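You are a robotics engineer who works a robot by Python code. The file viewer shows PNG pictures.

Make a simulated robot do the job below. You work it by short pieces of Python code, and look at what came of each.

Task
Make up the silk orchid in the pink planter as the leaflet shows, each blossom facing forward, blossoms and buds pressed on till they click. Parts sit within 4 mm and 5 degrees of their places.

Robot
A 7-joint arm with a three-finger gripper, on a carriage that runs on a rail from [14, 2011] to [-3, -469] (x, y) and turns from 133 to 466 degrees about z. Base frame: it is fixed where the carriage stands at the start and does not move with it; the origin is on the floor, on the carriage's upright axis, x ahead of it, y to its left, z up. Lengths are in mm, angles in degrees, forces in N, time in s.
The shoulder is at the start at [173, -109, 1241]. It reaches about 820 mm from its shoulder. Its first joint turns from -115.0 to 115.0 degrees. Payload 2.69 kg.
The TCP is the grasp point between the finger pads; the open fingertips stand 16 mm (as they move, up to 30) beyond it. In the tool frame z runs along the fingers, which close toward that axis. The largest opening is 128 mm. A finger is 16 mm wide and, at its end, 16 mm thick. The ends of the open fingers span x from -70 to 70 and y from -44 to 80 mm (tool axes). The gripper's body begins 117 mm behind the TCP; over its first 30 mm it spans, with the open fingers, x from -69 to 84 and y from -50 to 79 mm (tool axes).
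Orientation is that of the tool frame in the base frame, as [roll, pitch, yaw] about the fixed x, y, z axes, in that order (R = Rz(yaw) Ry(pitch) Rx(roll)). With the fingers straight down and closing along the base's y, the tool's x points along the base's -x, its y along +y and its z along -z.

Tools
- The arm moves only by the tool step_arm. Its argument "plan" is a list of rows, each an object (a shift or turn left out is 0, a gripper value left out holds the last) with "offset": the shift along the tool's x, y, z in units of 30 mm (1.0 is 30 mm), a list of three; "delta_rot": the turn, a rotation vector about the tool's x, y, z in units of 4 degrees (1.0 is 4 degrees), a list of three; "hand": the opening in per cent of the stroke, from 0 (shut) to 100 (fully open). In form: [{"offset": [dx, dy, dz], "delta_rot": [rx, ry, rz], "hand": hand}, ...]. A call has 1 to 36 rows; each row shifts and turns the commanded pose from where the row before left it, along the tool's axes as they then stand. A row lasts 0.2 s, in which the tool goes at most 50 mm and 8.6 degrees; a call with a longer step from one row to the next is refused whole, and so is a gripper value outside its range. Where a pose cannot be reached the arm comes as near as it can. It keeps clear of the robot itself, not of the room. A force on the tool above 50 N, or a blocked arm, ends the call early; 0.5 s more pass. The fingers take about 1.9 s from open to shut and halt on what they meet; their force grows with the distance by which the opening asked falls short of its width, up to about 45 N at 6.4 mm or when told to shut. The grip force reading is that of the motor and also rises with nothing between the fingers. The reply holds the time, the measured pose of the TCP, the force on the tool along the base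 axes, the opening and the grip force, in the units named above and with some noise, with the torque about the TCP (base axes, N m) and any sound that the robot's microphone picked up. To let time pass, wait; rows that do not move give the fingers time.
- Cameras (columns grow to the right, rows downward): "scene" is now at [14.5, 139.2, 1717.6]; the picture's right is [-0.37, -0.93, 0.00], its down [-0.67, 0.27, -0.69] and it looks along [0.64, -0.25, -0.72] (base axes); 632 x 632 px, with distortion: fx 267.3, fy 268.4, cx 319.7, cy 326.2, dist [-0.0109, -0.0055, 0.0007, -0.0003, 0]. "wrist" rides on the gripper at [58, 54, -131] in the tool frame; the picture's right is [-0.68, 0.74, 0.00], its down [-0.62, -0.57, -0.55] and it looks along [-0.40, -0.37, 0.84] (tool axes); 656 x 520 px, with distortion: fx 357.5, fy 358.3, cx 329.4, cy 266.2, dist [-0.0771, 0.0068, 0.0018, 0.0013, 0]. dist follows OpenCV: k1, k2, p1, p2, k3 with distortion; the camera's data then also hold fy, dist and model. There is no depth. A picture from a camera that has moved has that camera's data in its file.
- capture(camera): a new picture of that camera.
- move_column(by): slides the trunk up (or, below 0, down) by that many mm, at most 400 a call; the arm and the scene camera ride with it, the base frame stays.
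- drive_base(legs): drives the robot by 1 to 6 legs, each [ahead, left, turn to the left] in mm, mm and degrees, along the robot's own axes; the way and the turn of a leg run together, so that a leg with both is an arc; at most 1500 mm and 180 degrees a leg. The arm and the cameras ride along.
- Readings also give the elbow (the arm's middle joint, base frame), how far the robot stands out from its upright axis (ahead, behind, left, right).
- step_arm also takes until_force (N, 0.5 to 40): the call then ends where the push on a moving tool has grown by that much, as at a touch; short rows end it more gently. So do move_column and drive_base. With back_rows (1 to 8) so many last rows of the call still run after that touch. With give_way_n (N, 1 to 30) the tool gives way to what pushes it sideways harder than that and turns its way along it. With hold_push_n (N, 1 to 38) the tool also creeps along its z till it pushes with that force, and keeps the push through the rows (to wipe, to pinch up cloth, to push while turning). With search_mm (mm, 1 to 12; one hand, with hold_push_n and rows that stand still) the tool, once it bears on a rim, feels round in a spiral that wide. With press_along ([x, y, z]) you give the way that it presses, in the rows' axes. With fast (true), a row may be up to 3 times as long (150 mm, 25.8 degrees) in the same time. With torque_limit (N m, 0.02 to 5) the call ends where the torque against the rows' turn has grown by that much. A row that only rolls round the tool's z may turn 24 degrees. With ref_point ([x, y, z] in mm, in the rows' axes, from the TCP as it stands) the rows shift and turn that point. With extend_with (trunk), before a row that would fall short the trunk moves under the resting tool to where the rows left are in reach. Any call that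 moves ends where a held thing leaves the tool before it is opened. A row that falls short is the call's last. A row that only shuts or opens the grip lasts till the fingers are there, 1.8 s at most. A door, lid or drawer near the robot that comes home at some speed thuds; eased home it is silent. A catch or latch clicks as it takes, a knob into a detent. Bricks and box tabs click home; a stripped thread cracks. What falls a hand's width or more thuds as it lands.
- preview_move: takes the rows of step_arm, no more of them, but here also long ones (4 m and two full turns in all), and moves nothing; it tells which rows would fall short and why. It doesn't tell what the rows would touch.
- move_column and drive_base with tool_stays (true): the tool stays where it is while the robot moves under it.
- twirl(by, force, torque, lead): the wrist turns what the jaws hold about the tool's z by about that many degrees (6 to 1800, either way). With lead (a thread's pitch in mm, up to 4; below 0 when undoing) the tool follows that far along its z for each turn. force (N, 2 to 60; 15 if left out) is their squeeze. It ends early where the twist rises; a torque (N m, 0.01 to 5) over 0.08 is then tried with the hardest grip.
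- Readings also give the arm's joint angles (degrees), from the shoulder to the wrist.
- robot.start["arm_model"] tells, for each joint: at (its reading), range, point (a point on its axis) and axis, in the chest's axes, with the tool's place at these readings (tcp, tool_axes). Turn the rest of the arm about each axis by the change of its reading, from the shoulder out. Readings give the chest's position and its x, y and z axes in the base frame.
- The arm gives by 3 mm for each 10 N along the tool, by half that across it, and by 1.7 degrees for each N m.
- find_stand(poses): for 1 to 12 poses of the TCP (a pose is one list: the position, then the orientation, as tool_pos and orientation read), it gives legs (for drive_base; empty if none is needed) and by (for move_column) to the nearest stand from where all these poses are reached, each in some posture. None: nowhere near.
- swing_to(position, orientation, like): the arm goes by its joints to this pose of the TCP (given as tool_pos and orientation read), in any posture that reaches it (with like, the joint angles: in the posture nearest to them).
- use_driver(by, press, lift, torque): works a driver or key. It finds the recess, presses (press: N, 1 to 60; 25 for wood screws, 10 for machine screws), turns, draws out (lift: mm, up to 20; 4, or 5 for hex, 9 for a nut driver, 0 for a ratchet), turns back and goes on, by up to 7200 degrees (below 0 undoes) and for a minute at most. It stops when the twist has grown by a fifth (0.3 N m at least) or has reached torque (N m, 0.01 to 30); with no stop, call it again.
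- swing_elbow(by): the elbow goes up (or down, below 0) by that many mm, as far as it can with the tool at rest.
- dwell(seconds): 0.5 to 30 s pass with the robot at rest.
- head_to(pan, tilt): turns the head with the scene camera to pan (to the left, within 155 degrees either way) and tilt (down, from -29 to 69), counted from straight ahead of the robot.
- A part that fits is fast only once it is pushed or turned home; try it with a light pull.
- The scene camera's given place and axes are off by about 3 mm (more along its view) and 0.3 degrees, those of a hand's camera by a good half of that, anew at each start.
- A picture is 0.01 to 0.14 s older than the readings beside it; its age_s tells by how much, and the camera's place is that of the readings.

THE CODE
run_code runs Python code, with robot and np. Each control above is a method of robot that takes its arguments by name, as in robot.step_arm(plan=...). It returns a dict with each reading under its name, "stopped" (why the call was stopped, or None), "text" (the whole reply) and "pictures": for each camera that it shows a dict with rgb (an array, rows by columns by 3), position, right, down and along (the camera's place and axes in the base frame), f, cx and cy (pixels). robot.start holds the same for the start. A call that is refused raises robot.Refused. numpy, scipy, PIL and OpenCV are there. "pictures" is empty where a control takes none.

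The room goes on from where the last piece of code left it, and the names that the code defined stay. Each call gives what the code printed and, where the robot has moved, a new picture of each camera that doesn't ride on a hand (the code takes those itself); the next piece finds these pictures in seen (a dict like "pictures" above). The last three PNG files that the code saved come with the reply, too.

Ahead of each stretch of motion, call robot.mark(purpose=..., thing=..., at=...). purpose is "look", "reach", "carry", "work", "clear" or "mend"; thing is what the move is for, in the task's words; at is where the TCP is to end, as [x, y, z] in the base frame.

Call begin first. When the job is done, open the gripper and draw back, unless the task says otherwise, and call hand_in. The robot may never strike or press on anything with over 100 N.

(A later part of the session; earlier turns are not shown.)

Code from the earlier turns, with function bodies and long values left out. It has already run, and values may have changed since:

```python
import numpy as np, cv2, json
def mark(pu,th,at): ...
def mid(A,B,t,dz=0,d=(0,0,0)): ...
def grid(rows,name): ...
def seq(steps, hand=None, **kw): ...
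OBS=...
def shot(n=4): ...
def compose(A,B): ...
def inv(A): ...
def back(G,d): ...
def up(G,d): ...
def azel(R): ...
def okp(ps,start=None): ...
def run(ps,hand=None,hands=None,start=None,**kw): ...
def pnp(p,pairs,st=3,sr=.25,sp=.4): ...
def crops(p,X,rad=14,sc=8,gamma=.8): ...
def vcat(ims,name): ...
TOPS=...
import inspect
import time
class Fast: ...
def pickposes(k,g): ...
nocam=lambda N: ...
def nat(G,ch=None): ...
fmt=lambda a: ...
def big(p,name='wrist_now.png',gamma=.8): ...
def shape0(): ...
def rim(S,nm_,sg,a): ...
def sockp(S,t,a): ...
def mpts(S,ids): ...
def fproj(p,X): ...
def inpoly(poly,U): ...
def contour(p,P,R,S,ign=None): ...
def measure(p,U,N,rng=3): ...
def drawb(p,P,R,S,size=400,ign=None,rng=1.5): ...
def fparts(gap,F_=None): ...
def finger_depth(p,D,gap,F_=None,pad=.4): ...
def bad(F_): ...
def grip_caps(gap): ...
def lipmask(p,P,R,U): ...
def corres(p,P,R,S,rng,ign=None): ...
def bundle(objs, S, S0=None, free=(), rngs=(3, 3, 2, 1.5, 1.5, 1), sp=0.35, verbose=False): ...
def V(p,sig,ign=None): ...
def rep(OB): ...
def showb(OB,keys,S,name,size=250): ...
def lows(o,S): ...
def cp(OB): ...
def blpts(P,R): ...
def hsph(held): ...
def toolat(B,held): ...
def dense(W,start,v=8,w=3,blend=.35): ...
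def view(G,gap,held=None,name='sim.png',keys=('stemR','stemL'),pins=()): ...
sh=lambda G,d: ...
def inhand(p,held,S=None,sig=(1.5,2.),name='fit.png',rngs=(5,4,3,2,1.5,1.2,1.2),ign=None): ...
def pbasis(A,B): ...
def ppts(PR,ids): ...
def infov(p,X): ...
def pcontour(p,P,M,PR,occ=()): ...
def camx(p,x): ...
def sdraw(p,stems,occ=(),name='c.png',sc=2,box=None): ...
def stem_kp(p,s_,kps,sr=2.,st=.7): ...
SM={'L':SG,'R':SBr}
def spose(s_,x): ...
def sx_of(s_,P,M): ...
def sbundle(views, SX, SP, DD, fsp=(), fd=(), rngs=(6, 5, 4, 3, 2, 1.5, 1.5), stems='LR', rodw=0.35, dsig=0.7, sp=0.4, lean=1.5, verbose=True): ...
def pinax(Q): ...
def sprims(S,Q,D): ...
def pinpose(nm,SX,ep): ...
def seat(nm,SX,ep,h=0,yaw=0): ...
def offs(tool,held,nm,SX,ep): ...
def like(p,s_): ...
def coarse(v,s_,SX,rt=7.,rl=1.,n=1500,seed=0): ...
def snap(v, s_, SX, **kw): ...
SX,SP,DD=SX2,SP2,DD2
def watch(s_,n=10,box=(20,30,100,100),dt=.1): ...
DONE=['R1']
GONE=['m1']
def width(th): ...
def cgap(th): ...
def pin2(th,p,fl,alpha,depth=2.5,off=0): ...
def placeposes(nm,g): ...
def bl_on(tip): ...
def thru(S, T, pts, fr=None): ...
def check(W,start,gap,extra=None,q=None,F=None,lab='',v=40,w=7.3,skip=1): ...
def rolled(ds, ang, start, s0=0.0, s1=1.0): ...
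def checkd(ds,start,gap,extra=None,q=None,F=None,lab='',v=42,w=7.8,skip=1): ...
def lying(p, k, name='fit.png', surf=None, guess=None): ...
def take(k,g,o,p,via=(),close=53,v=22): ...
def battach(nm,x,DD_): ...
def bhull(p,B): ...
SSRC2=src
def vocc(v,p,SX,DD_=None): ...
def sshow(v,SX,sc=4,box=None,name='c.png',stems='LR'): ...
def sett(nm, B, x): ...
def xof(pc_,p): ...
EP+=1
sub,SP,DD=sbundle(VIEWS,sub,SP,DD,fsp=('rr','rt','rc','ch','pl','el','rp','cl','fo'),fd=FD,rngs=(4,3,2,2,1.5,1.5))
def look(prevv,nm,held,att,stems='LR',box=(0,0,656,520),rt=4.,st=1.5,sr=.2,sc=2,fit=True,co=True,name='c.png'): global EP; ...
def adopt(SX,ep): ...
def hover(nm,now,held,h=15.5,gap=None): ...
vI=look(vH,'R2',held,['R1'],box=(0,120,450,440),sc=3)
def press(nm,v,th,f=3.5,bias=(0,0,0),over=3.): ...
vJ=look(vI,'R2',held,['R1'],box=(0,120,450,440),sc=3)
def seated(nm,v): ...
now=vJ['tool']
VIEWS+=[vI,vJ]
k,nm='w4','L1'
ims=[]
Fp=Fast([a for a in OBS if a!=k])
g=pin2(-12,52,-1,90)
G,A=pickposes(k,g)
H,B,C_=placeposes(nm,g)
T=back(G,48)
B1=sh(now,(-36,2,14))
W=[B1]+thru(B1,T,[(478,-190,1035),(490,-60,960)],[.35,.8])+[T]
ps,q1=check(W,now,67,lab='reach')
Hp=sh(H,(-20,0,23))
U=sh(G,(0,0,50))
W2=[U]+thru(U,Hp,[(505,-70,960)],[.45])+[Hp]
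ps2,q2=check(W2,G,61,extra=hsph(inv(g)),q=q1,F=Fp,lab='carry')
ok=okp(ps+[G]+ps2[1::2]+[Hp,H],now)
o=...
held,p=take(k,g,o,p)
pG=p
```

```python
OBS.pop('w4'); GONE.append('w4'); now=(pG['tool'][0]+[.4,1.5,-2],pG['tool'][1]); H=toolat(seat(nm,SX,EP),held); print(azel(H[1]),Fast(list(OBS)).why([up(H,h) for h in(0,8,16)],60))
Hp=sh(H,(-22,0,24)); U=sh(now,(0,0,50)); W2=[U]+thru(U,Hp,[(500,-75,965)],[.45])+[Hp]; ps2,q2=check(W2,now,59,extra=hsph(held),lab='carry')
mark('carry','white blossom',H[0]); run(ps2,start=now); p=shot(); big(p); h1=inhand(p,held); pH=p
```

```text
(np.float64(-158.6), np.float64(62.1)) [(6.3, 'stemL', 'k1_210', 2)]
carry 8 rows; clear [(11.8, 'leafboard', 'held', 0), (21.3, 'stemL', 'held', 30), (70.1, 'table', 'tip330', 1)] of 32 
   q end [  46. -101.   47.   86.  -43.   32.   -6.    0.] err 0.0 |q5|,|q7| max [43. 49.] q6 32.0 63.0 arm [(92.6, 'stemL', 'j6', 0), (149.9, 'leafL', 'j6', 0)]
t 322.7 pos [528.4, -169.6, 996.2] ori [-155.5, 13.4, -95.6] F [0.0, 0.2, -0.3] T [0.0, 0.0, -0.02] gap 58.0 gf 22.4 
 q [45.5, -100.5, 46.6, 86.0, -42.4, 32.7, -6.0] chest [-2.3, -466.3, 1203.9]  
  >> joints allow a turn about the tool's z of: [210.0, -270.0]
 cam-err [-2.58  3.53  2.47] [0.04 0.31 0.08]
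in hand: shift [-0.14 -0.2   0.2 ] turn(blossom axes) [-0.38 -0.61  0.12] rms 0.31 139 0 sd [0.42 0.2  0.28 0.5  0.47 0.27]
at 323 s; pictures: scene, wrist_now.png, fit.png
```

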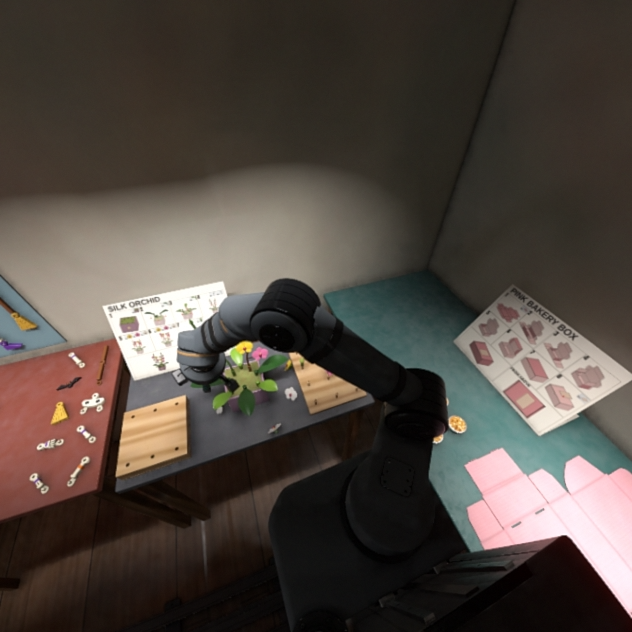

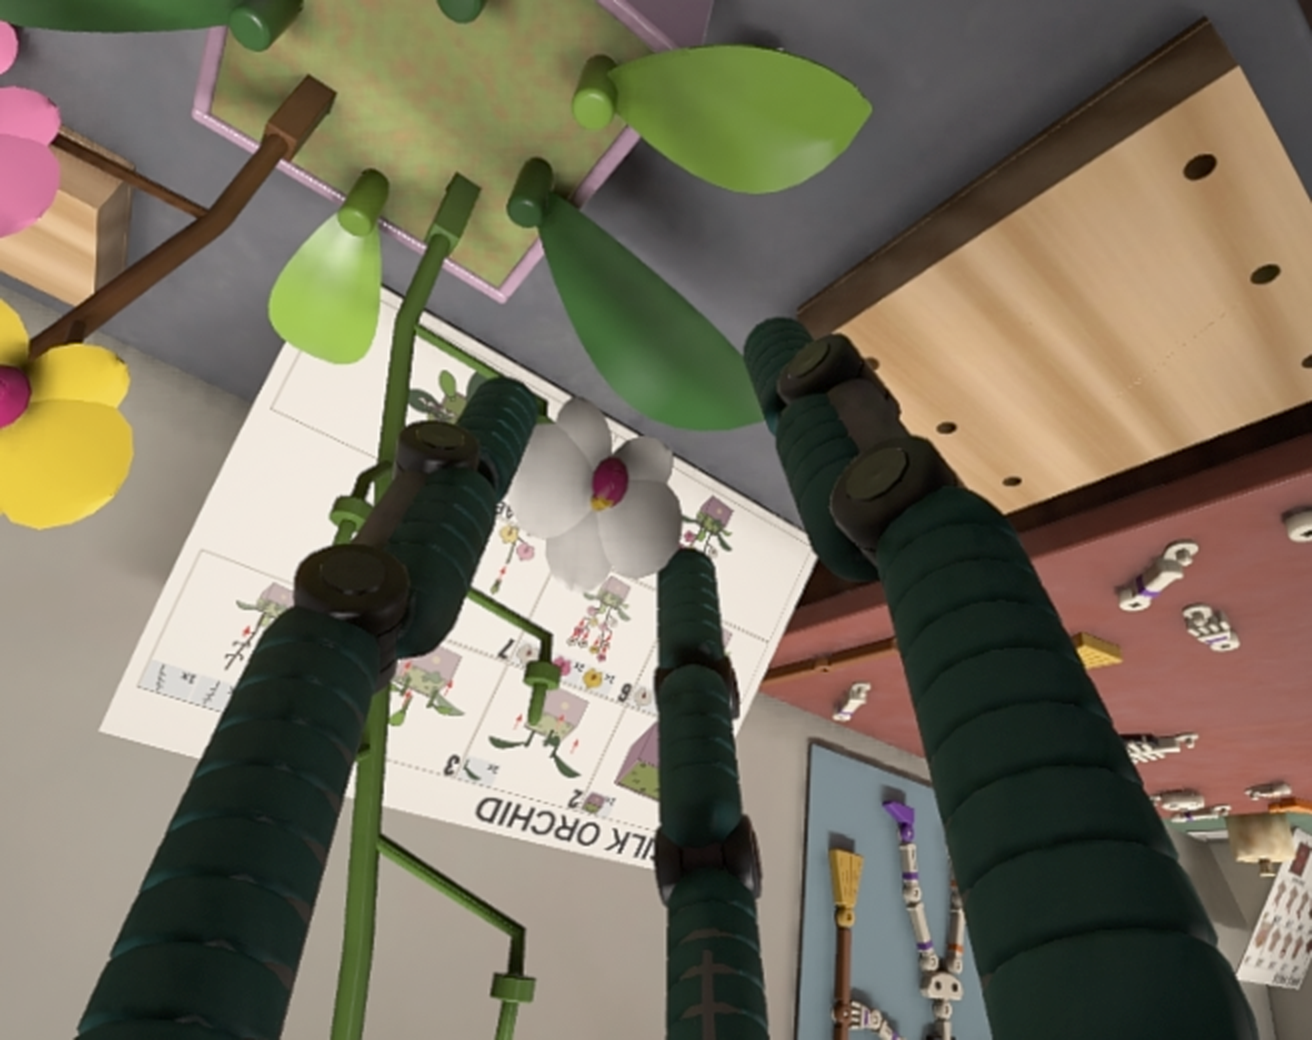

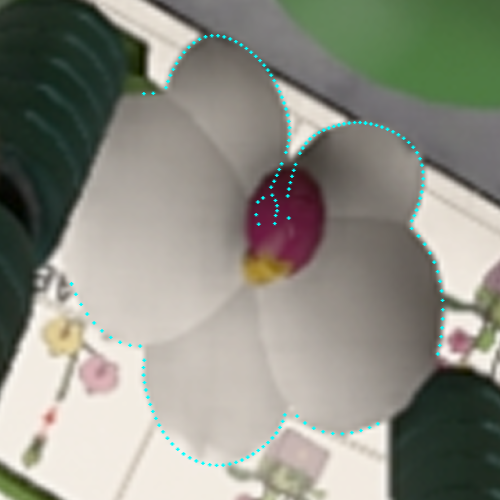

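```python
X=np.array([TOPS[k_] for k_ in('R','FL','L','B')]); vcat([crops(pH,X,rad=20,sc=7)],'d.png')
def first(p,held,prs,nm,order='LR',x=None,rt=6,box=(0,0,656,520),sc=2,allviews=True,att=None):
    global EP,SP,DD
    x=xof(pnp(p,prs,st=4,sr=.5),p) if x is None else np.array(x,float); EP+=1
    for a in'LR': SX[EP,a]=SX[EP-1,a].copy()
    v=dict(p=p,x=x,st=5,sr=.7,held=[held] if held is not None else [],att=list(DONE if att is None else att),pairs=prs,ep=EP,pins=[nm])
    for a in order: P,M,_,_=coarse(v,a,SX,rt=rt); SX[EP,a]=sx_of(a,P,M)
    sub={k_:x for k_,x in SX.items() if k_[0]==EP}; sub,_,_=sbundle([v],sub,SP,DD,rngs=(6,5,4,3,3,2,2,1.5)); SX.update(sub)
    if held is not None and nm[1]!='t': offs(camx(p,v['x'])['tool'],held,nm,SX,EP)
    if allviews:
        vs=VIEWS+[v]; fd=[(s_,k_) for s_ in'LR' for k_ in('1','2','3','4','5','t','j1','j2','j3','j4','j5','jt','collar')]+[(n_[0],c_+n_[1]) for n_ in DONE for c_ in'br']
        sub={k_:x for k_,x in SX.items() if k_[0] in[v_['ep'] for v_ in vs]}; sub,SP,DD=sbundle(vs,sub,SP,DD,fsp=('rr','rt','rc','ch','pl','el','rp','cl','fo'),fd=fd,rngs=(3,2,1.5,1.5),verbose=False); SX.update(sub); VIEWS.append(v)
        print('all: cam',v['x'].round(2),v['rms'],[SX[EP,a].round(2).tolist() for a in'LR'],'fo %.2f'%SP['fo']); print({s_+k_:DD[s_][k_].round(1).tolist() for s_,k_ in fd if k_[0] not in'jc'})
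    v['tool']=camx(p,v['x'])['tool']; v['h']=held
    if held is not None and nm[1]!='t': v['m']=offs(v['tool'],held,nm,SX,EP)
    sshow(v,SX,sc=sc,box=box); return v
prs=list(zip(X,[(125,14),(296,54.3),(263,104.5),(178,109.3)])); vH=first(pH,held,prs,'L1',box=(0,0,400,520))
```

```text
[[128.4, 18.0], [295.5, 58.6], [262.8, 107.9], [177.6, 111.8]]
pnp [ 1.72  0.9  -3.55  0.42 -0.54 -0.37] res px [ 0.4  0.  -0.1 -0.2  0.1  0.2 -1.2 -0. ] sd [1.43 2.02 1.94]
coarse L [ 4.1 -1.6  1.6  0.3 -0.1] score 0.39
coarse R [ 1.1 -1.3  1.5  0.5 -0. ] score 0.51
cam [ 6.67 -1.61  0.98  0.68  1.03  0.21] {'pts': [0.1, 0.1, 0.1, 0.1, -0.6, 0.9, -2.8, 1.0], 'L': (0.61, 370), 'R': (0.12, 123), 'R1': (0.24, 47), 'R2': (0.24, 86)}
stem (9, 'L') [ 2.53 -0.77  0.72 -0.82 -0.22  1.1 ]
stem (9, 'R') [-0.68  0.75  0.92  1.87  1.65  0.07]
mouth over collar 23.63 side [-23.53   5.69  -0.18] turn off [0.2 0.2 0.3]
all: cam [ 5.26 -0.95  0.09  0.65  0.64  0.02] {'pts': [0.2, 0.2, -0.1, -0.1, -0.5, 0.6, -2.3, 0.8], 'L': (0.25, 369), 'R': (0.11, 125), 'R1': (0.21, 48), 'R2': (0.22, 86)} [[1.32, -0.36, 0.65, -0.77, 0.04, 0.37], [0.23, 0.03, 0.64, 1.52, 1.14, -0.03]] fo -1.26
{'L1': [-1.1, 0.5, 0.7], 'L2': [0.3, 0.0, 1.3], 'L3': [0.1, -0.2, 0.3], 'L4': [0.0, 0.0, 0.0], 'L5': [1.2, -0.6, 0.2], 'Lt': [0.0, 0.0, 0.0], 'R1': [0.1, 0.2, -0.0], 'R2': [-0.1, 0.1, 0.2], 'R3': [0.3, -0.7, -0.3], 'R4': [0.4, -0.3, 0.3], 'R5': [-0.4, 0.8, 1.3], 'Rt': [-0.0, 0.0, -0.1], 'Rb1': [-0.3, 0.3, 0.5], 'Rr1': [-0.4, 0.3, -0.1], 'Rb2': [0.2, 0.4, 0.5], 'Rr2': [-0.3, 0.6, 0.1]}
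mouth over collar 22.69 side [-23.98   6.23  -0.07] turn off [ 0.1 -0.4  0.1]
at 323 s; pictures: d.png, c.png
```

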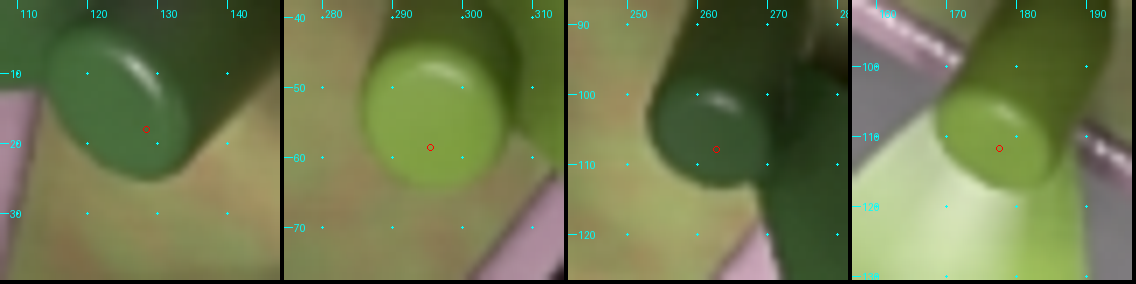

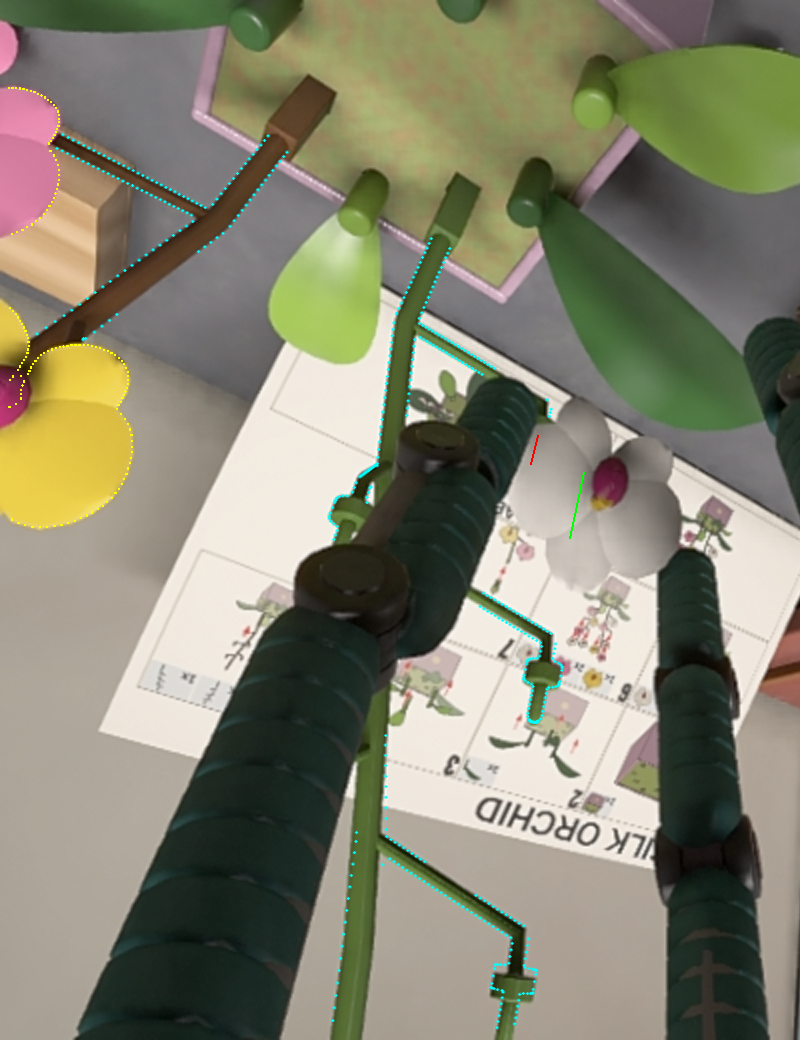

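```python
NZ=[104,147,190,232,275]
for s_ in'LR':
    S=SM[s_]; ch=['collar','j1','j2','j3','j4','j5','jt']; Q=np.array([S[c_]+DD[s_].get(c_,0) for c_ in ch])
    for i,z_ in enumerate(NZ): S['n%d'%i]=np.array([np.interp(z_,Q[:,2],Q[:,0])+(2 if i==4 else 0),0,z_])
src=inspect.getsource(sprims).replace("ch=['collar','j1','j2','j3','j4','j5','jt']","ch=['collar','n0','n1','n2','n3','n4','jt']"); exec(src)
def dsg(k_):
    if k_[0]=='r': return [2.5]*3
    if k_[0]=='b': return [.6,.6,.8]
    if k_=='t': return [3,.3,3]
    if len(k_)==1: return [1.5,.2,1.5]
    if k_=='collar': return [.15,.15,1]
    return [2,.2,3]
src=SSRC2.replace("[dsig*(1 if len(k_)==1 else 4 if k_[0]=='r' else 2.5)]*3","dsg(k_)"); exec(src); SSRC3=src
def allfd(): return [(s_,k_) for s_ in'LR' for k_ in('1','2','3','4','5','t','j1','j2','j3','j4','j5','jt','collar','n0','n1','n2','n3','n4')]+[(n_[0],c_+n_[1]) for n_ in DONE for c_ in'br']
def allfit(rngs=(3,2,1.5,1.5),verbose=False,vs=None):
    global SP,DD
    vs=vs or VIEWS; fd=allfd(); sub={k_:x for k_,x in SX.items() if k_[0] in[v_['ep'] for v_ in vs]}; sub,SP,DD=sbundle(vs,sub,SP,DD,fsp=('rr','rt','rc','ch','pl','el','rp','cl','fo'),fd=fd,rngs=rngs,verbose=verbose,rodw=.6); SX.update(sub)
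    for v in vs: v['tool']=camx(v['p'],v['x'])['tool']
t=time.time(); allfit((6,6,5,5,4,4,3,3,2,2,1.5,1.5),True); print(time.time()-t); vH['m']=offs(vH['tool'],held,'L1',SX,EP); sshow(vH,SX,sc=3,box=(0,50,350,520))
```

```text
cam [ 8.26  3.86 -0.65 -0.52  1.2  -0.26] {'pts': [-0.0, 0.3, -0.3, 0.2, -0.1, -0.5, 0.2, 0.4, 0.1, 0.2, 1.0, 0.1, -0.1, 0.1, -0.2, -0.1, -0.8, -0.7], 'L': (0.17, 306), 'R': (0.16, 329)}
cam [ 6.72  3.25 -0.51 -0.45  1.11 -0.17] {'pts': [0.1, 0.1, -0.3, 0.1, 0.2, 0.1, 0.1, 0.2, -0.1, -0.0, 0.4, -0.1, -0.0, 0.1, 0.0, -0.3, -0.6, 0.2], 'L': (0.22, 309), 'R': (0.17, 300)}
cam [ 0.05  0.13 -0.35 -0.02 -0.   -0.01] {'L': (0.21, 310), 'R': (0.16, 311)}
cam [ 0.15  0.16 -0.27 -0.01 -0.01 -0.01] {'L': (0.2, 300), 'R': (0.19, 293), 'R1': (0.17, 152)}
cam [ 0.96  3.13 -2.91 -0.52  0.4  -0.07] {'pts': [-0.2, 0.5, 0.0, 0.9, 0.2, -0.7, 0.3, -0.7, -0.8, 0.8, 0.3, 0.1], 'L': (0.27, 261), 'R': (0.16, 259), 'R1': (0.12, 145)}
cam [ 0.76 -0.21 -0.42  0.   -0.05 -0.02] {'L': (0.24, 390), 'R': (0.18, 306), 'R1': (0.11, 159)}
cam [ 0.29  0.66  1.09  0.12 -0.05  0.04] {'L': (0.26, 323), 'R': (0.18, 248), 'R1': (0.11, 156), 'R2': (0.15, 124)}
cam [ 4.18 -0.51 -0.73  0.6   0.31 -0.09] {'pts': [0.4, 0.2, -0.1, -0.2, -0.3, 0.4, -1.9, 0.5], 'L': (0.2, 375), 'R': (0.09, 127), 'R1': (0.2, 48), 'R2': (0.21, 86)}
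stem (0, 'R') [0.28 0.36 0.26 0.57 1.46 0.09]
stem (0, 'L') [-0.3  -0.01  0.54 -0.9  -0.23 -0.66]
stem (1, 'L') [-0.41  0.14  0.14 -0.67 -0.32 -0.48]
stem (1, 'R') [-0.04 -0.01  0.    0.57  0.26  0.42]
stem (2, 'L') [-0.21  0.02  0.2  -0.57 -0.15 -0.57]
stem (2, 'R') [ 0.2  -0.04 -0.14  0.68  0.54  0.34]
stem (5, 'L') [-0.14  0.    0.17 -0.56 -0.41 -0.47]
stem (5, 'R') [ 0.12 -0.03 -0.13  0.54  0.72  0.23]
stem (6, 'L') [ 0.13  0.36  0.15 -0.86 -1.08 -0.61]
stem (6, 'R') [ 0.28  0.17  0.09  0.3   0.37 -0.01]
stem (7, 'L') [-0.08  0.12 -0.11 -1.2  -1.05 -0.31]
stem (7, 'R') [-0.05 -0.09  0.18  0.18  0.35  0.02]
stem (8, 'L') [ 0.07  0.17 -0.27 -1.07 -1.22 -0.33]
stem (8, 'R') [-0.12 -0.27  0.09  0.36 -0.12  0.  ]
stem (9, 'L') [ 0.89 -0.3   0.25 -0.55 -0.27 -0.58]
stem (9, 'R') [0.25 0.25 0.66 1.47 0.92 0.11]
{'rr': 3.41, 'rt': 1.83, 'rc': 4.84, 'ch': 4.7, 'pl': 10.95, 'el': 11.79, 'rp': 1.91, 'cl': 1.3, 'r0': 0.95, 'tf': 0.0, 'to': 0.0, 'fo': -0.44}
{'L1': [-1.1, 0.2, 1.3], 'L2': [0.4, 0.0, 2.6], 'L3': [0.2, -0.1, 1.0], 'L4': [0.0, 0.0, 0.0], 'L5': [1.6, -0.2, 0.4], 'Lt': [0.0, 0.0, 0.0], 'Lj1': [-2.9, 0.1, 0.4], 'Lj2': [-1.4, -0.0, 1.7], 'Lj3': [-0.1, -0.0, 1.2], 'Lj4': [-0.0, -0.0, -0.0], 'Lj5': [-1.7, 0.0, 1.2], 'Ljt': [2.1, 0.0, -0.6], 'Lcollar': [0.0, 0.0, -0.0], 'Ln0': [0.1, -0.0, 0.6], 'Ln1': [0.3, -0.1, 2.0], 'Ln2': [-0.2, 0.0, -0.2], 'Ln3': [0.5, 0.0, -0.5], 'Ln4': [-0.8, -0.0, 0.4], 'R1': [0.2, 0.1, 0.7], 'R2': [0.4, 0.1, 1.3], 'R3': [0.3, -0.3, 0.9], 'R4': [0.9, -0.0, 1.2], 'R5': [0.1, 0.3, 1.2], 'Rt': [2.5, -0.0, 0.8], 'Rj1': [0.3, -0.0, 0.3], 'Rj2': [-1.4, -0.0, 1.8], 'Rj3': [-0.8, -0.0, 1.1], 'Rj4': [0.2, -0.0, 0.7], 'Rj5': [0.1, 0.0, 0.7], 'Rjt': [2.4, 0.0, -0.5], 'Rcollar': [-0.1, 0.0, 0.0], 'Rn0': [0.1, -0.1, -0.3], 'Rn1': [1.5, -0.0, 6.4], 'Rn2': [0.0,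 -0.1, -0.2], 'Rn3': [-1.3, -0.1, -6.4], 'Rn4': [-0.9, -0.0, 0.1], 'Rb1': [-0.2, 1.1, 0.3], 'Rr1': [-0.3, 0.1, -0.1], 'Rb2': [0.0, 0.8, -0.4], 'Rr2': [-0.2, 0.4, 0.0]}
42.01998329162598
mouth over collar 22.41 side [-23.39   6.39  -0.17] turn off [-0.1 -0.4 -0. ]
at 323 s; pictures: c.png
```

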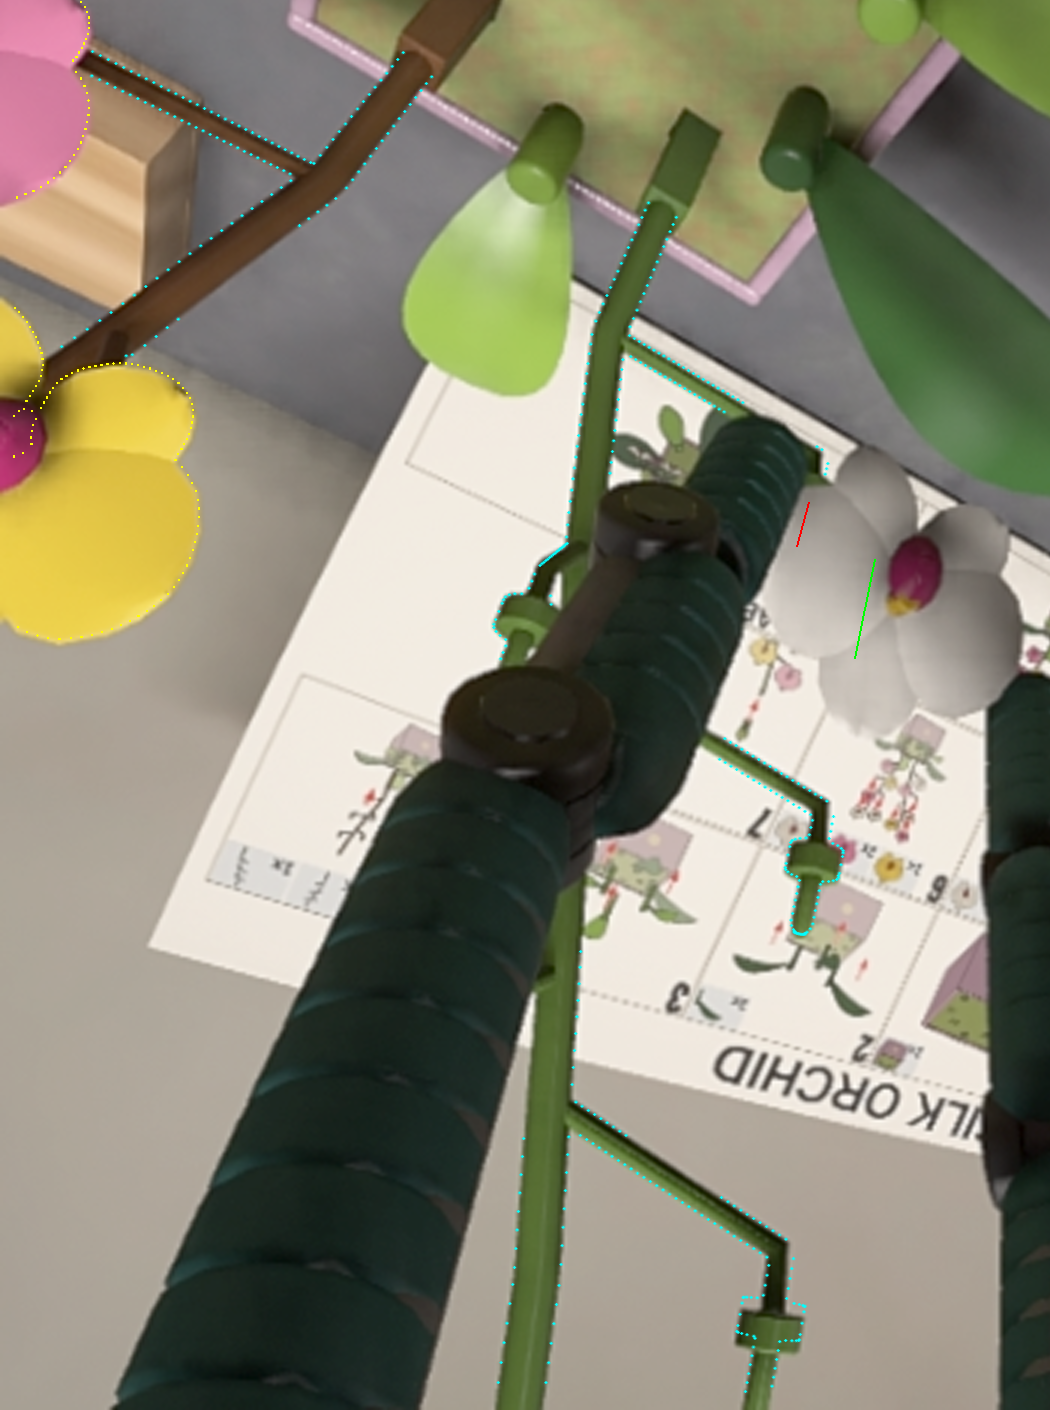

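```python
base={}
for k_,v_ in SM['R'].items():
    dk='t' if k_=='tip' else k_[1] if (len(k_)==2 and k_[0] in'tce' and k_[1].isdigit()) else k_
    base[k_]=v_+DD['R'].get(dk,0)*np.array([1,0,1])
base['n1']=np.array([11.,0,148]); base['n3']=np.array([30.7,0,231.])
SM={'L':base,'R':base}
for s_ in'LR':
    for k_ in list(DD[s_]):
        if k_[0] not in'br': DD[s_][k_]=np.zeros(3)
src=SSRC3.replace("        for k_ in SX: pri(","""        for s_,k_ in fd:
            if s_=='L' and k_[0] not in'br' and('R',k_) in fd:
                a_,b_=idx['d','L',k_],idx['d','R',k_]; e_=DD['L'][k_]-DD['R'][k_]; w_=1/.12**2; Hs[a_,a_]+=w_; Hs[b_,b_]+=w_; Hs[a_,b_]-=w_; Hs[b_,a_]-=w_; gs[a_]+=w_*e_; gs[b_]-=w_*e_
        for k_ in SX: pri("""); exec(src); SSRC4=src
t=time.time(); allfit((5,5,4,4,3,3,2,2,1.5,1.5),True); print(time.time()-t); vH['m']=offs(vH['tool'],held,'L1',SX,EP); sshow(vH,SX,sc=3,box=(0,50,350,520))
```

```text
cam [ 8.    3.08 -0.24 -0.39  1.16 -0.26] {'pts': [-0.1, 0.4, -0.3, 0.2, -0.1, -0.5, 0.2, 0.4, 0.1, 0.2, 0.9, 0.0, -0.0, 0.0, -0.3, -0.1, -0.6, -0.4], 'L': (0.15, 306), 'R': (0.15, 327)}
cam [ 6.54  2.52 -0.1  -0.32  1.07 -0.18] {'pts': [0.0, 0.2, -0.3, 0.1, 0.2, 0.1, 0.1, 0.2, -0.0, -0.1, 0.4, -0.1, 0.1, 0.1, 0.0, -0.2, -0.6, 0.3], 'L': (0.2, 303), 'R': (0.19, 300)}
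cam [ 0.08  0.07  0.33 -0.01 -0.03 -0.04] {'L': (0.21, 307), 'R': (0.16, 315)}
cam [ 0.16  0.11  0.39  0.   -0.03 -0.03] {'L': (0.19, 298), 'R': (0.22, 295), 'R1': (0.16, 153)}
cam [ 0.96  2.62 -2.39 -0.43  0.41 -0.09] {'pts': [-0.2, 0.5, 0.1, 0.9, 0.2, -0.6, 0.3, -0.6, -0.7, 0.8, 0.5, 0.0], 'L': (0.27, 261), 'R': (0.17, 256), 'R1': (0.12, 145)}
cam [ 0.73 -0.14  0.06 -0.01 -0.07 -0.05] {'L': (0.26, 388), 'R': (0.18, 302), 'R1': (0.12, 159)}
cam [ 0.21  0.65  1.64  0.11 -0.06  0.01] {'L': (0.26, 319), 'R': (0.15, 244), 'R1': (0.11, 156), 'R2': (0.15, 124)}
cam [ 4.12 -0.36  0.14  0.54  0.41 -0.07] {'pts': [0.8, 0.2, -0.2, -0.2, -0.4, 0.4, -1.8, 0.4], 'L': (0.22, 375), 'R': (0.12, 130), 'R1': (0.2, 48), 'R2': (0.21, 86)}
stem (0, 'R') [0.29 0.32 0.14 0.62 1.46 0.47]
stem (0, 'L') [-0.45  0.13  0.44 -0.73 -0.05 -0.41]
stem (1, 'L') [-0.63  0.1   0.17 -0.54 -0.13 -0.4 ]
stem (1, 'R') [-0.09  0.   -0.18  0.63  0.31  0.77]
stem (2, 'L') [-0.28 -0.    0.18 -0.58  0.06 -0.47]
stem (2, 'R') [ 0.26 -0.01 -0.24  0.61  0.62  0.67]
stem (5, 'L') [-0.22 -0.    0.15 -0.56 -0.21 -0.38]
stem (5, 'R') [ 0.2  -0.01 -0.22  0.46  0.78  0.64]
stem (6, 'L') [-0.12  0.41  0.32 -0.75 -0.88 -0.45]
stem (6, 'R') [ 0.32  0.25 -0.21  0.34  0.46  0.31]
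stem (7, 'L') [-0.23  0.14  0.13 -1.06 -0.89 -0.05]
stem (7, 'R') [ 0.11 -0.12 -0.14  0.12  0.4   0.35]
stem (8, 'L') [-0.02  0.24 -0.16 -0.92 -1.1  -0.09]
stem (8, 'R') [-0.02 -0.34 -0.11  0.3  -0.06  0.3 ]
stem (9, 'L') [ 1.23 -0.19  0.38 -0.5  -0.39  0.2 ]
stem (9, 'R') [0.03 0.15 0.38 1.35 1.04 0.29]
{'rr': 3.42, 'rt': 1.84, 'rc': 4.85, 'ch': 4.69, 'pl': 10.96, 'el': 11.79, 'rp': 1.92, 'cl': 1.41, 'r0': 0.95, 'tf': 0.0, 'to': 0.0, 'fo': -0.21}
{'L1': [0.1, 0.1, 0.7], 'L2': [0.1, 0.0, 0.9], 'L3': [0.3, -0.0, 0.4], 'L4': [0.1, -0.0, 0.6], 'L5': [0.6, -0.0, -0.2], 'Lt': [0.4, -0.0, 0.6], 'Lj1': [-1.1, 0.1, 0.5], 'Lj2': [-0.0, -0.0, 0.3], 'Lj3': [-0.0, -0.0, 0.2], 'Lj4': [0.4, 0.0, 0.3], 'Lj5': [-1.2, 0.0, 0.4], 'Ljt': [0.3, 0.0, 0.1], 'Lcollar': [0.0, 0.0, 0.0], 'Ln0': [0.1, -0.0, 0.7], 'Ln1': [-0.2, 0.0, 5.3], 'Ln2': [0.0, -0.0, 0.0], 'Ln3': [-0.6, -0.1, -4.8], 'Ln4': [0.2, -0.0, 0.3], 'R1': [0.1, 0.1, 0.7], 'R2': [0.1, 0.1, 0.8], 'R3': [0.2, -0.1, 0.4], 'R4': [0.1, -0.0, 0.6], 'R5': [0.5, -0.1, -0.1], 'Rt': [0.4, -0.0, 0.6], 'Rj1': [-1.1, -0.0, 0.5], 'Rj2': [-0.0, 0.0, 0.3], 'Rj3': [-0.0, -0.0, 0.2], 'Rj4': [0.4, 0.0, 0.3], 'Rj5': [-1.2, 0.1, 0.3], 'Rjt': [0.3, 0.0, 0.1], 'Rcollar': [-0.0, 0.0, 0.0], 'Rn0': [0.1, -0.0, 0.7], 'Rn1': [-0.2, 0.0, 5.3], 'Rn2': [0.1, -0.0, 0.0], 'Rn3': [-0.5, -0.1, -4.8], 'Rn4': [0.3, -0.0, 0.2], 'Rb1': [-0.3, 0.8, 0.4], 'Rr1': [-0.2, -0.3, -0.3], 'Rb2': [-0.0, 0.4, -0.3], 'Rr2': [-0.1, 0.1, -0.1]}
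33.966474294662476
mouth over collar 21.97 side [-22.88   6.96  -0.22] turn off [-0.2 -0.2  0. ]
at 323 s; pictures: c.png
```

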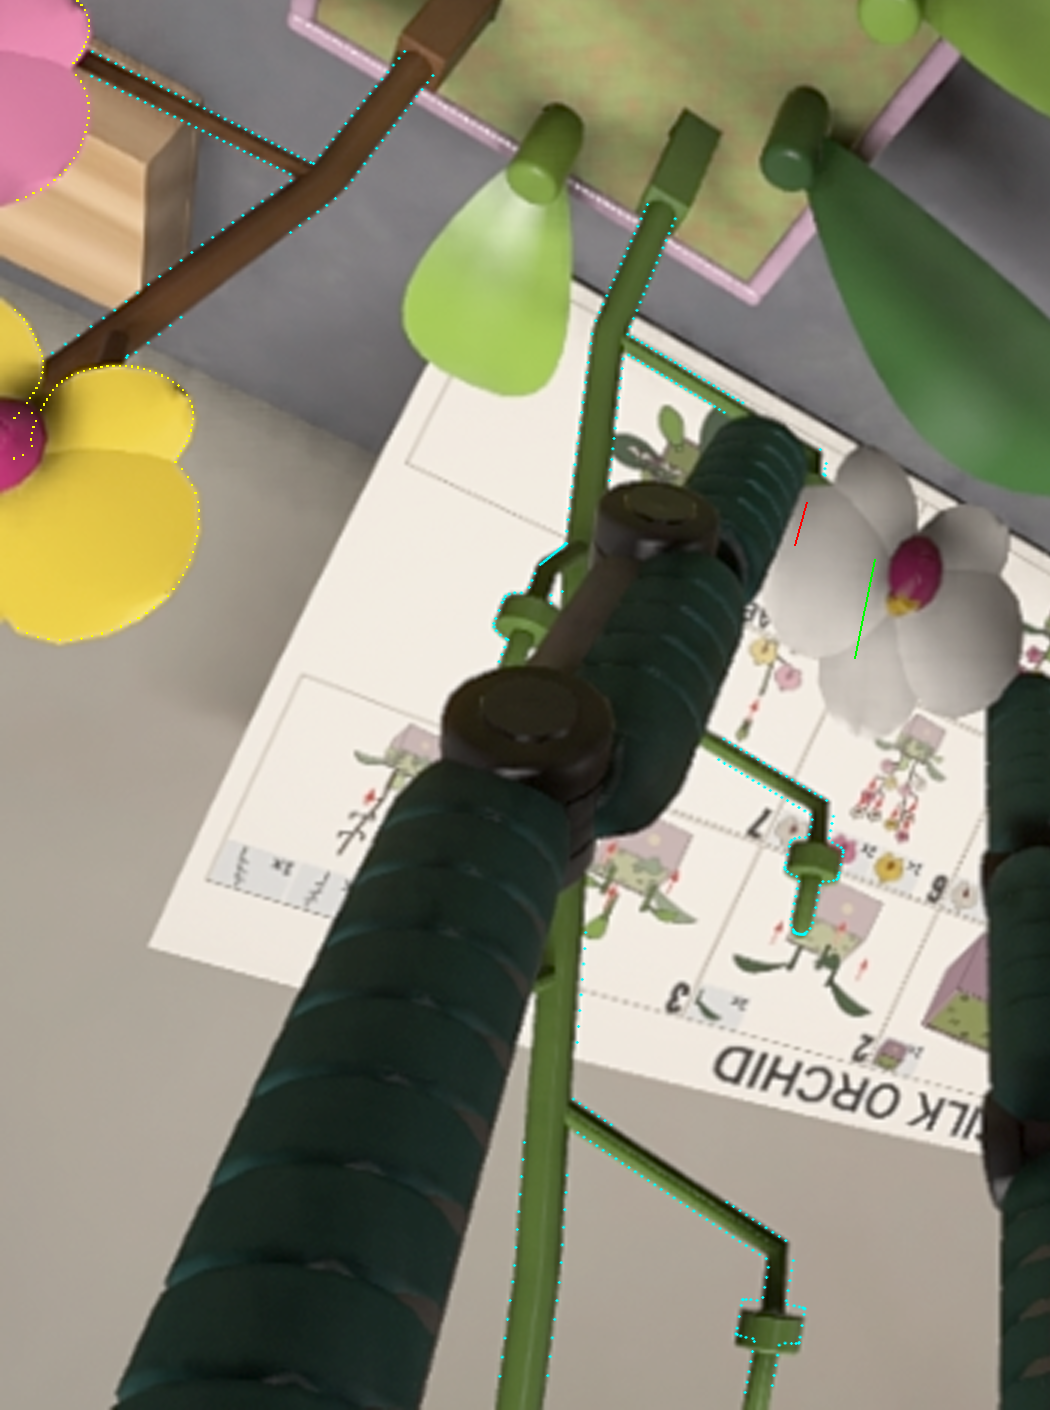

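```python
now=vH['tool']; hover('L1',now,held); vI=look(vH,'L1',held,DONE,box=(0,50,400,520),sc=3,fit=False); h_=inhand(vI['p'],held,name=None)
```

```text
move [23.  -7.1 -6.1] [(3.2, 'stemL', 'held', 9), (191.0, 'table', 'tip90', 1)] down [(6.8, 'stemL', 'k1_210', 0)]
t 323.8 pos [554.7, -179.9, 990.6] ori [-155.5, 13.5, -95.5] F [0.4, -0.1, 0.5] T [0.0, 0.05, -0.01] gap 58.0 gf 21.8 
 q [43.9, -95.5, 48.0, 84.8, -40.2, 31.0, -10.0] chest [-2.2, -466.5, 1203.9]  
  >> joints allow a turn about the tool's z of: [220.0, -270.0]
 cam-err [-0.86 -2.86  0.87] [-0.73 -0.79  0.04]
coarse L [ 0.3 -0.7  1.1  0.  -0.2] score 0.38
cam [-0.8  -0.01 -1.27 -0.01  0.12  0.07] {'L': (0.31, 449), 'R': (0.08, 123), 'R1': (0.26, 56), 'R2': (0.21, 97)}
stem (10, 'L') [ 0.79 -0.02  0.07 -0.33 -0.62  0.14]
stem (10, 'R') [-0.66  0.02  0.14  1.4   1.02  0.2 ]
mouth over collar 15.23 side [ 2.74 -2.38  0.04] turn off [-0.4 -0.   0. ]
in hand: shift [-0.36 -0.46  0.73] turn(blossom axes) [-1.18 -0.42  0.51] rms 0.15 140 0 sd [0.32 0.16 0.22 0.43 0.39 0.24]
at 324 s; pictures: scene, c.png
```

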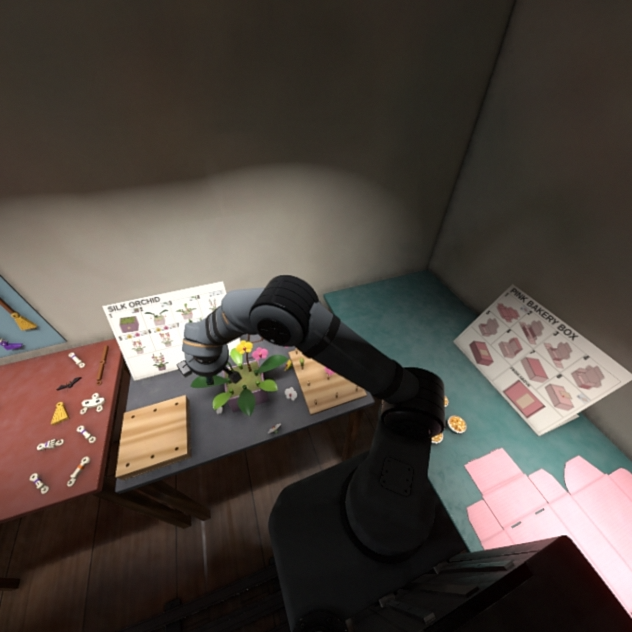

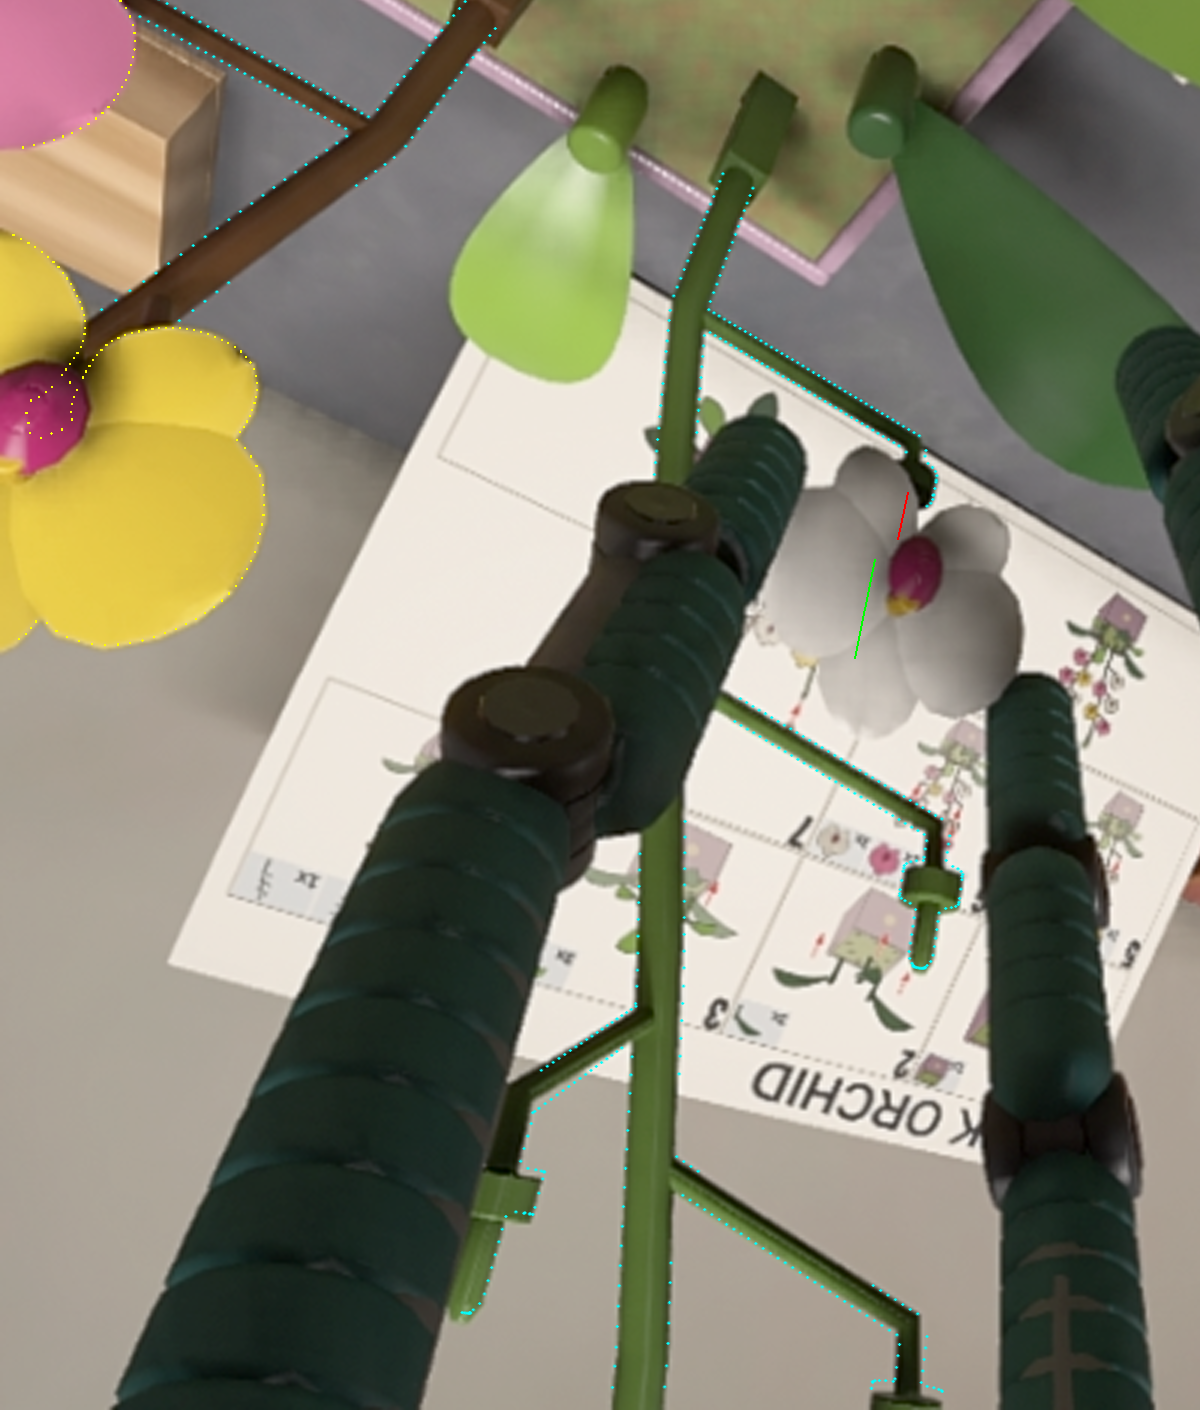

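```python
held=mid(held,h_,.4); m=offs(vI['tool'],held,'L1',SX,EP); seq([[-m[0]-.4,-m[1],-1]]); vI2=look(vI,'L1',held,DONE,box=(100,100,400,420),sc=4,fit=False)
```

```text
mouth over collar 14.98 side [ 2.92 -2.31  0.04] turn off [-0.6  0.4 -0.1]
t 324.4 pos [551.3, -176.6, 989.9] ori [-155.6, 13.4, -95.6] F [-0.3, 0.4, -0.3] T [0.01, 0.0, 0.01] gap 58.2 gf 22.3 
 q [44.1, -96.4, 48.2, 84.7, -41.0, 31.2, -8.9] chest [-2.5, -466.2, 1203.9]  
  >> joints allow a turn about the tool's z of: [220.0, -270.0]
coarse L [ 0.2  1.1 -1.8  0.  -0. ] score 0.44
cam [ 0.58 -0.33  0.71 -0.03 -0.1  -0.04] {'L': (0.46, 394), 'R': (0.09, 125), 'R1': (0.25, 50), 'R2': (0.22, 89)}
stem (11, 'L') [-0.11 -0.19 -0.16 -0.55 -0.11  0.42]
stem (11, 'R') [0.02 0.24 0.04 1.31 0.97 0.24]
mouth over collar 14.34 side [-0.5   0.7  -0.01] turn off [-0.5 -0.2 -0. ]
at 324 s; pictures: scene, c.png
```

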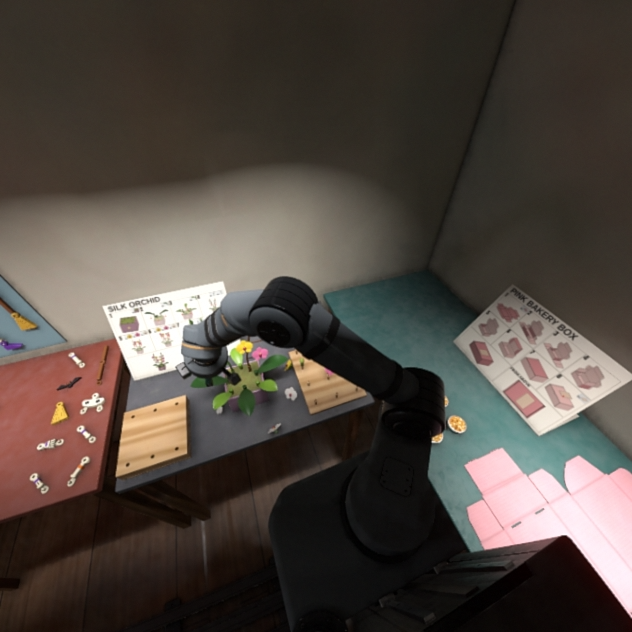

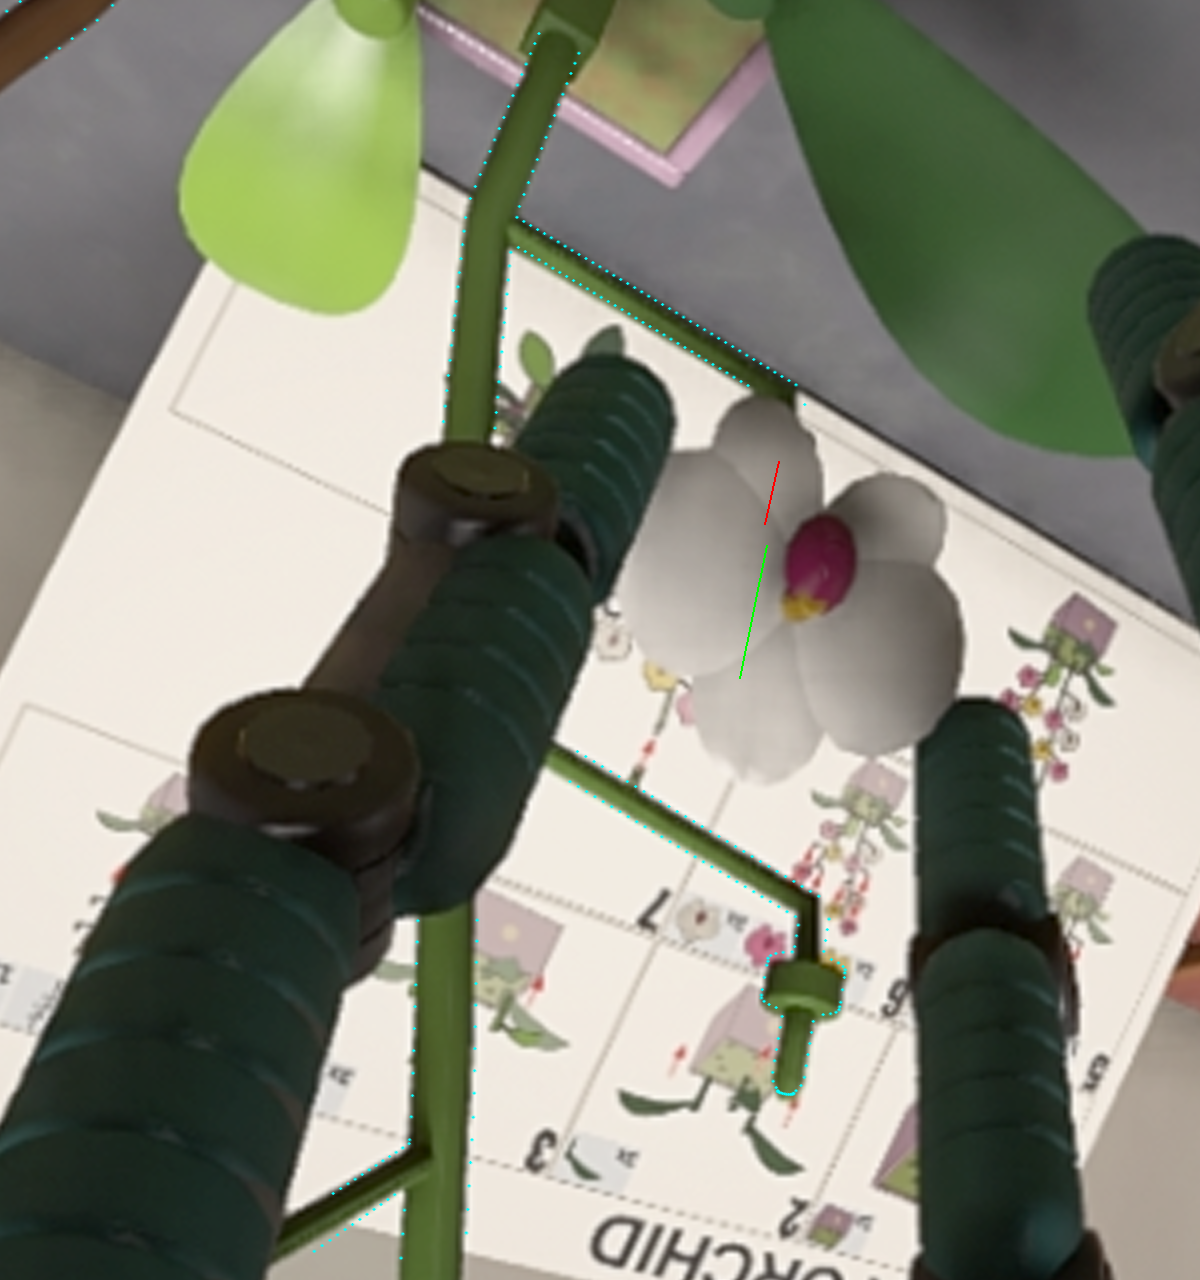

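```python
r=press('L1',vI2,'white blossom',bias=(-.3,-.2,0)); vJ=look(vI2,'L1',held,DONE,box=(100,100,400,420),sc=4,fit=False); h_=inhand(vJ['p'],held,name=None)
```

```text
t 326.8 pos [550.6, -176.8, 975.7] ori [-155.6, 13.6, -95.6] F [-0.3, 0.5, 0.0] T [0.1, -0.02, -0.01] gap 57.9 gf 22.1 
 q [45.1, -97.1, 50.1, 84.4, -42.0, 29.4, -6.9] chest [-2.6, -466.2, 1203.9] STOP stopped in row 9: the force on the tool changed by as much as was asked; the commanded pose now lies on the row's line, as far along as the tool got
  >> joints allow a turn about the tool's z of: [220.0, -270.0]
  >> heard: snap
  >> stopped in row 9: the force on the tool changed by as much as was asked; the commanded pose now lies on the row's line, as far along as the tool got
coarse L [ 1.4  0.3 -0.2 -0.2 -0. ] score 0.40
cam [-0.71 -0.02  0.38 -0.    0.03  0.09] {'L': (0.33, 303), 'R': (0.13, 133), 'R1': (0.29, 36), 'R2': (0.23, 65)}
stem (12, 'L') [ 1.13 -0.04 -0.19 -0.42 -0.72  0.67]
stem (12, 'R') [-1.02  0.05  0.13  1.31  0.91  0.09]
mouth over collar 1.20 side [-0.81 -0.16 -0.01] turn off [-0.5  0.6  0. ]
in hand: shift [-0.03 -0.14  0.09] turn(blossom axes) [-0.12 -0.1  -0.07] rms 0.23 137 0 sd [0.37 0.19 0.24 0.49 0.43 0.28]
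at 327 s; pictures: scene, c.png
```

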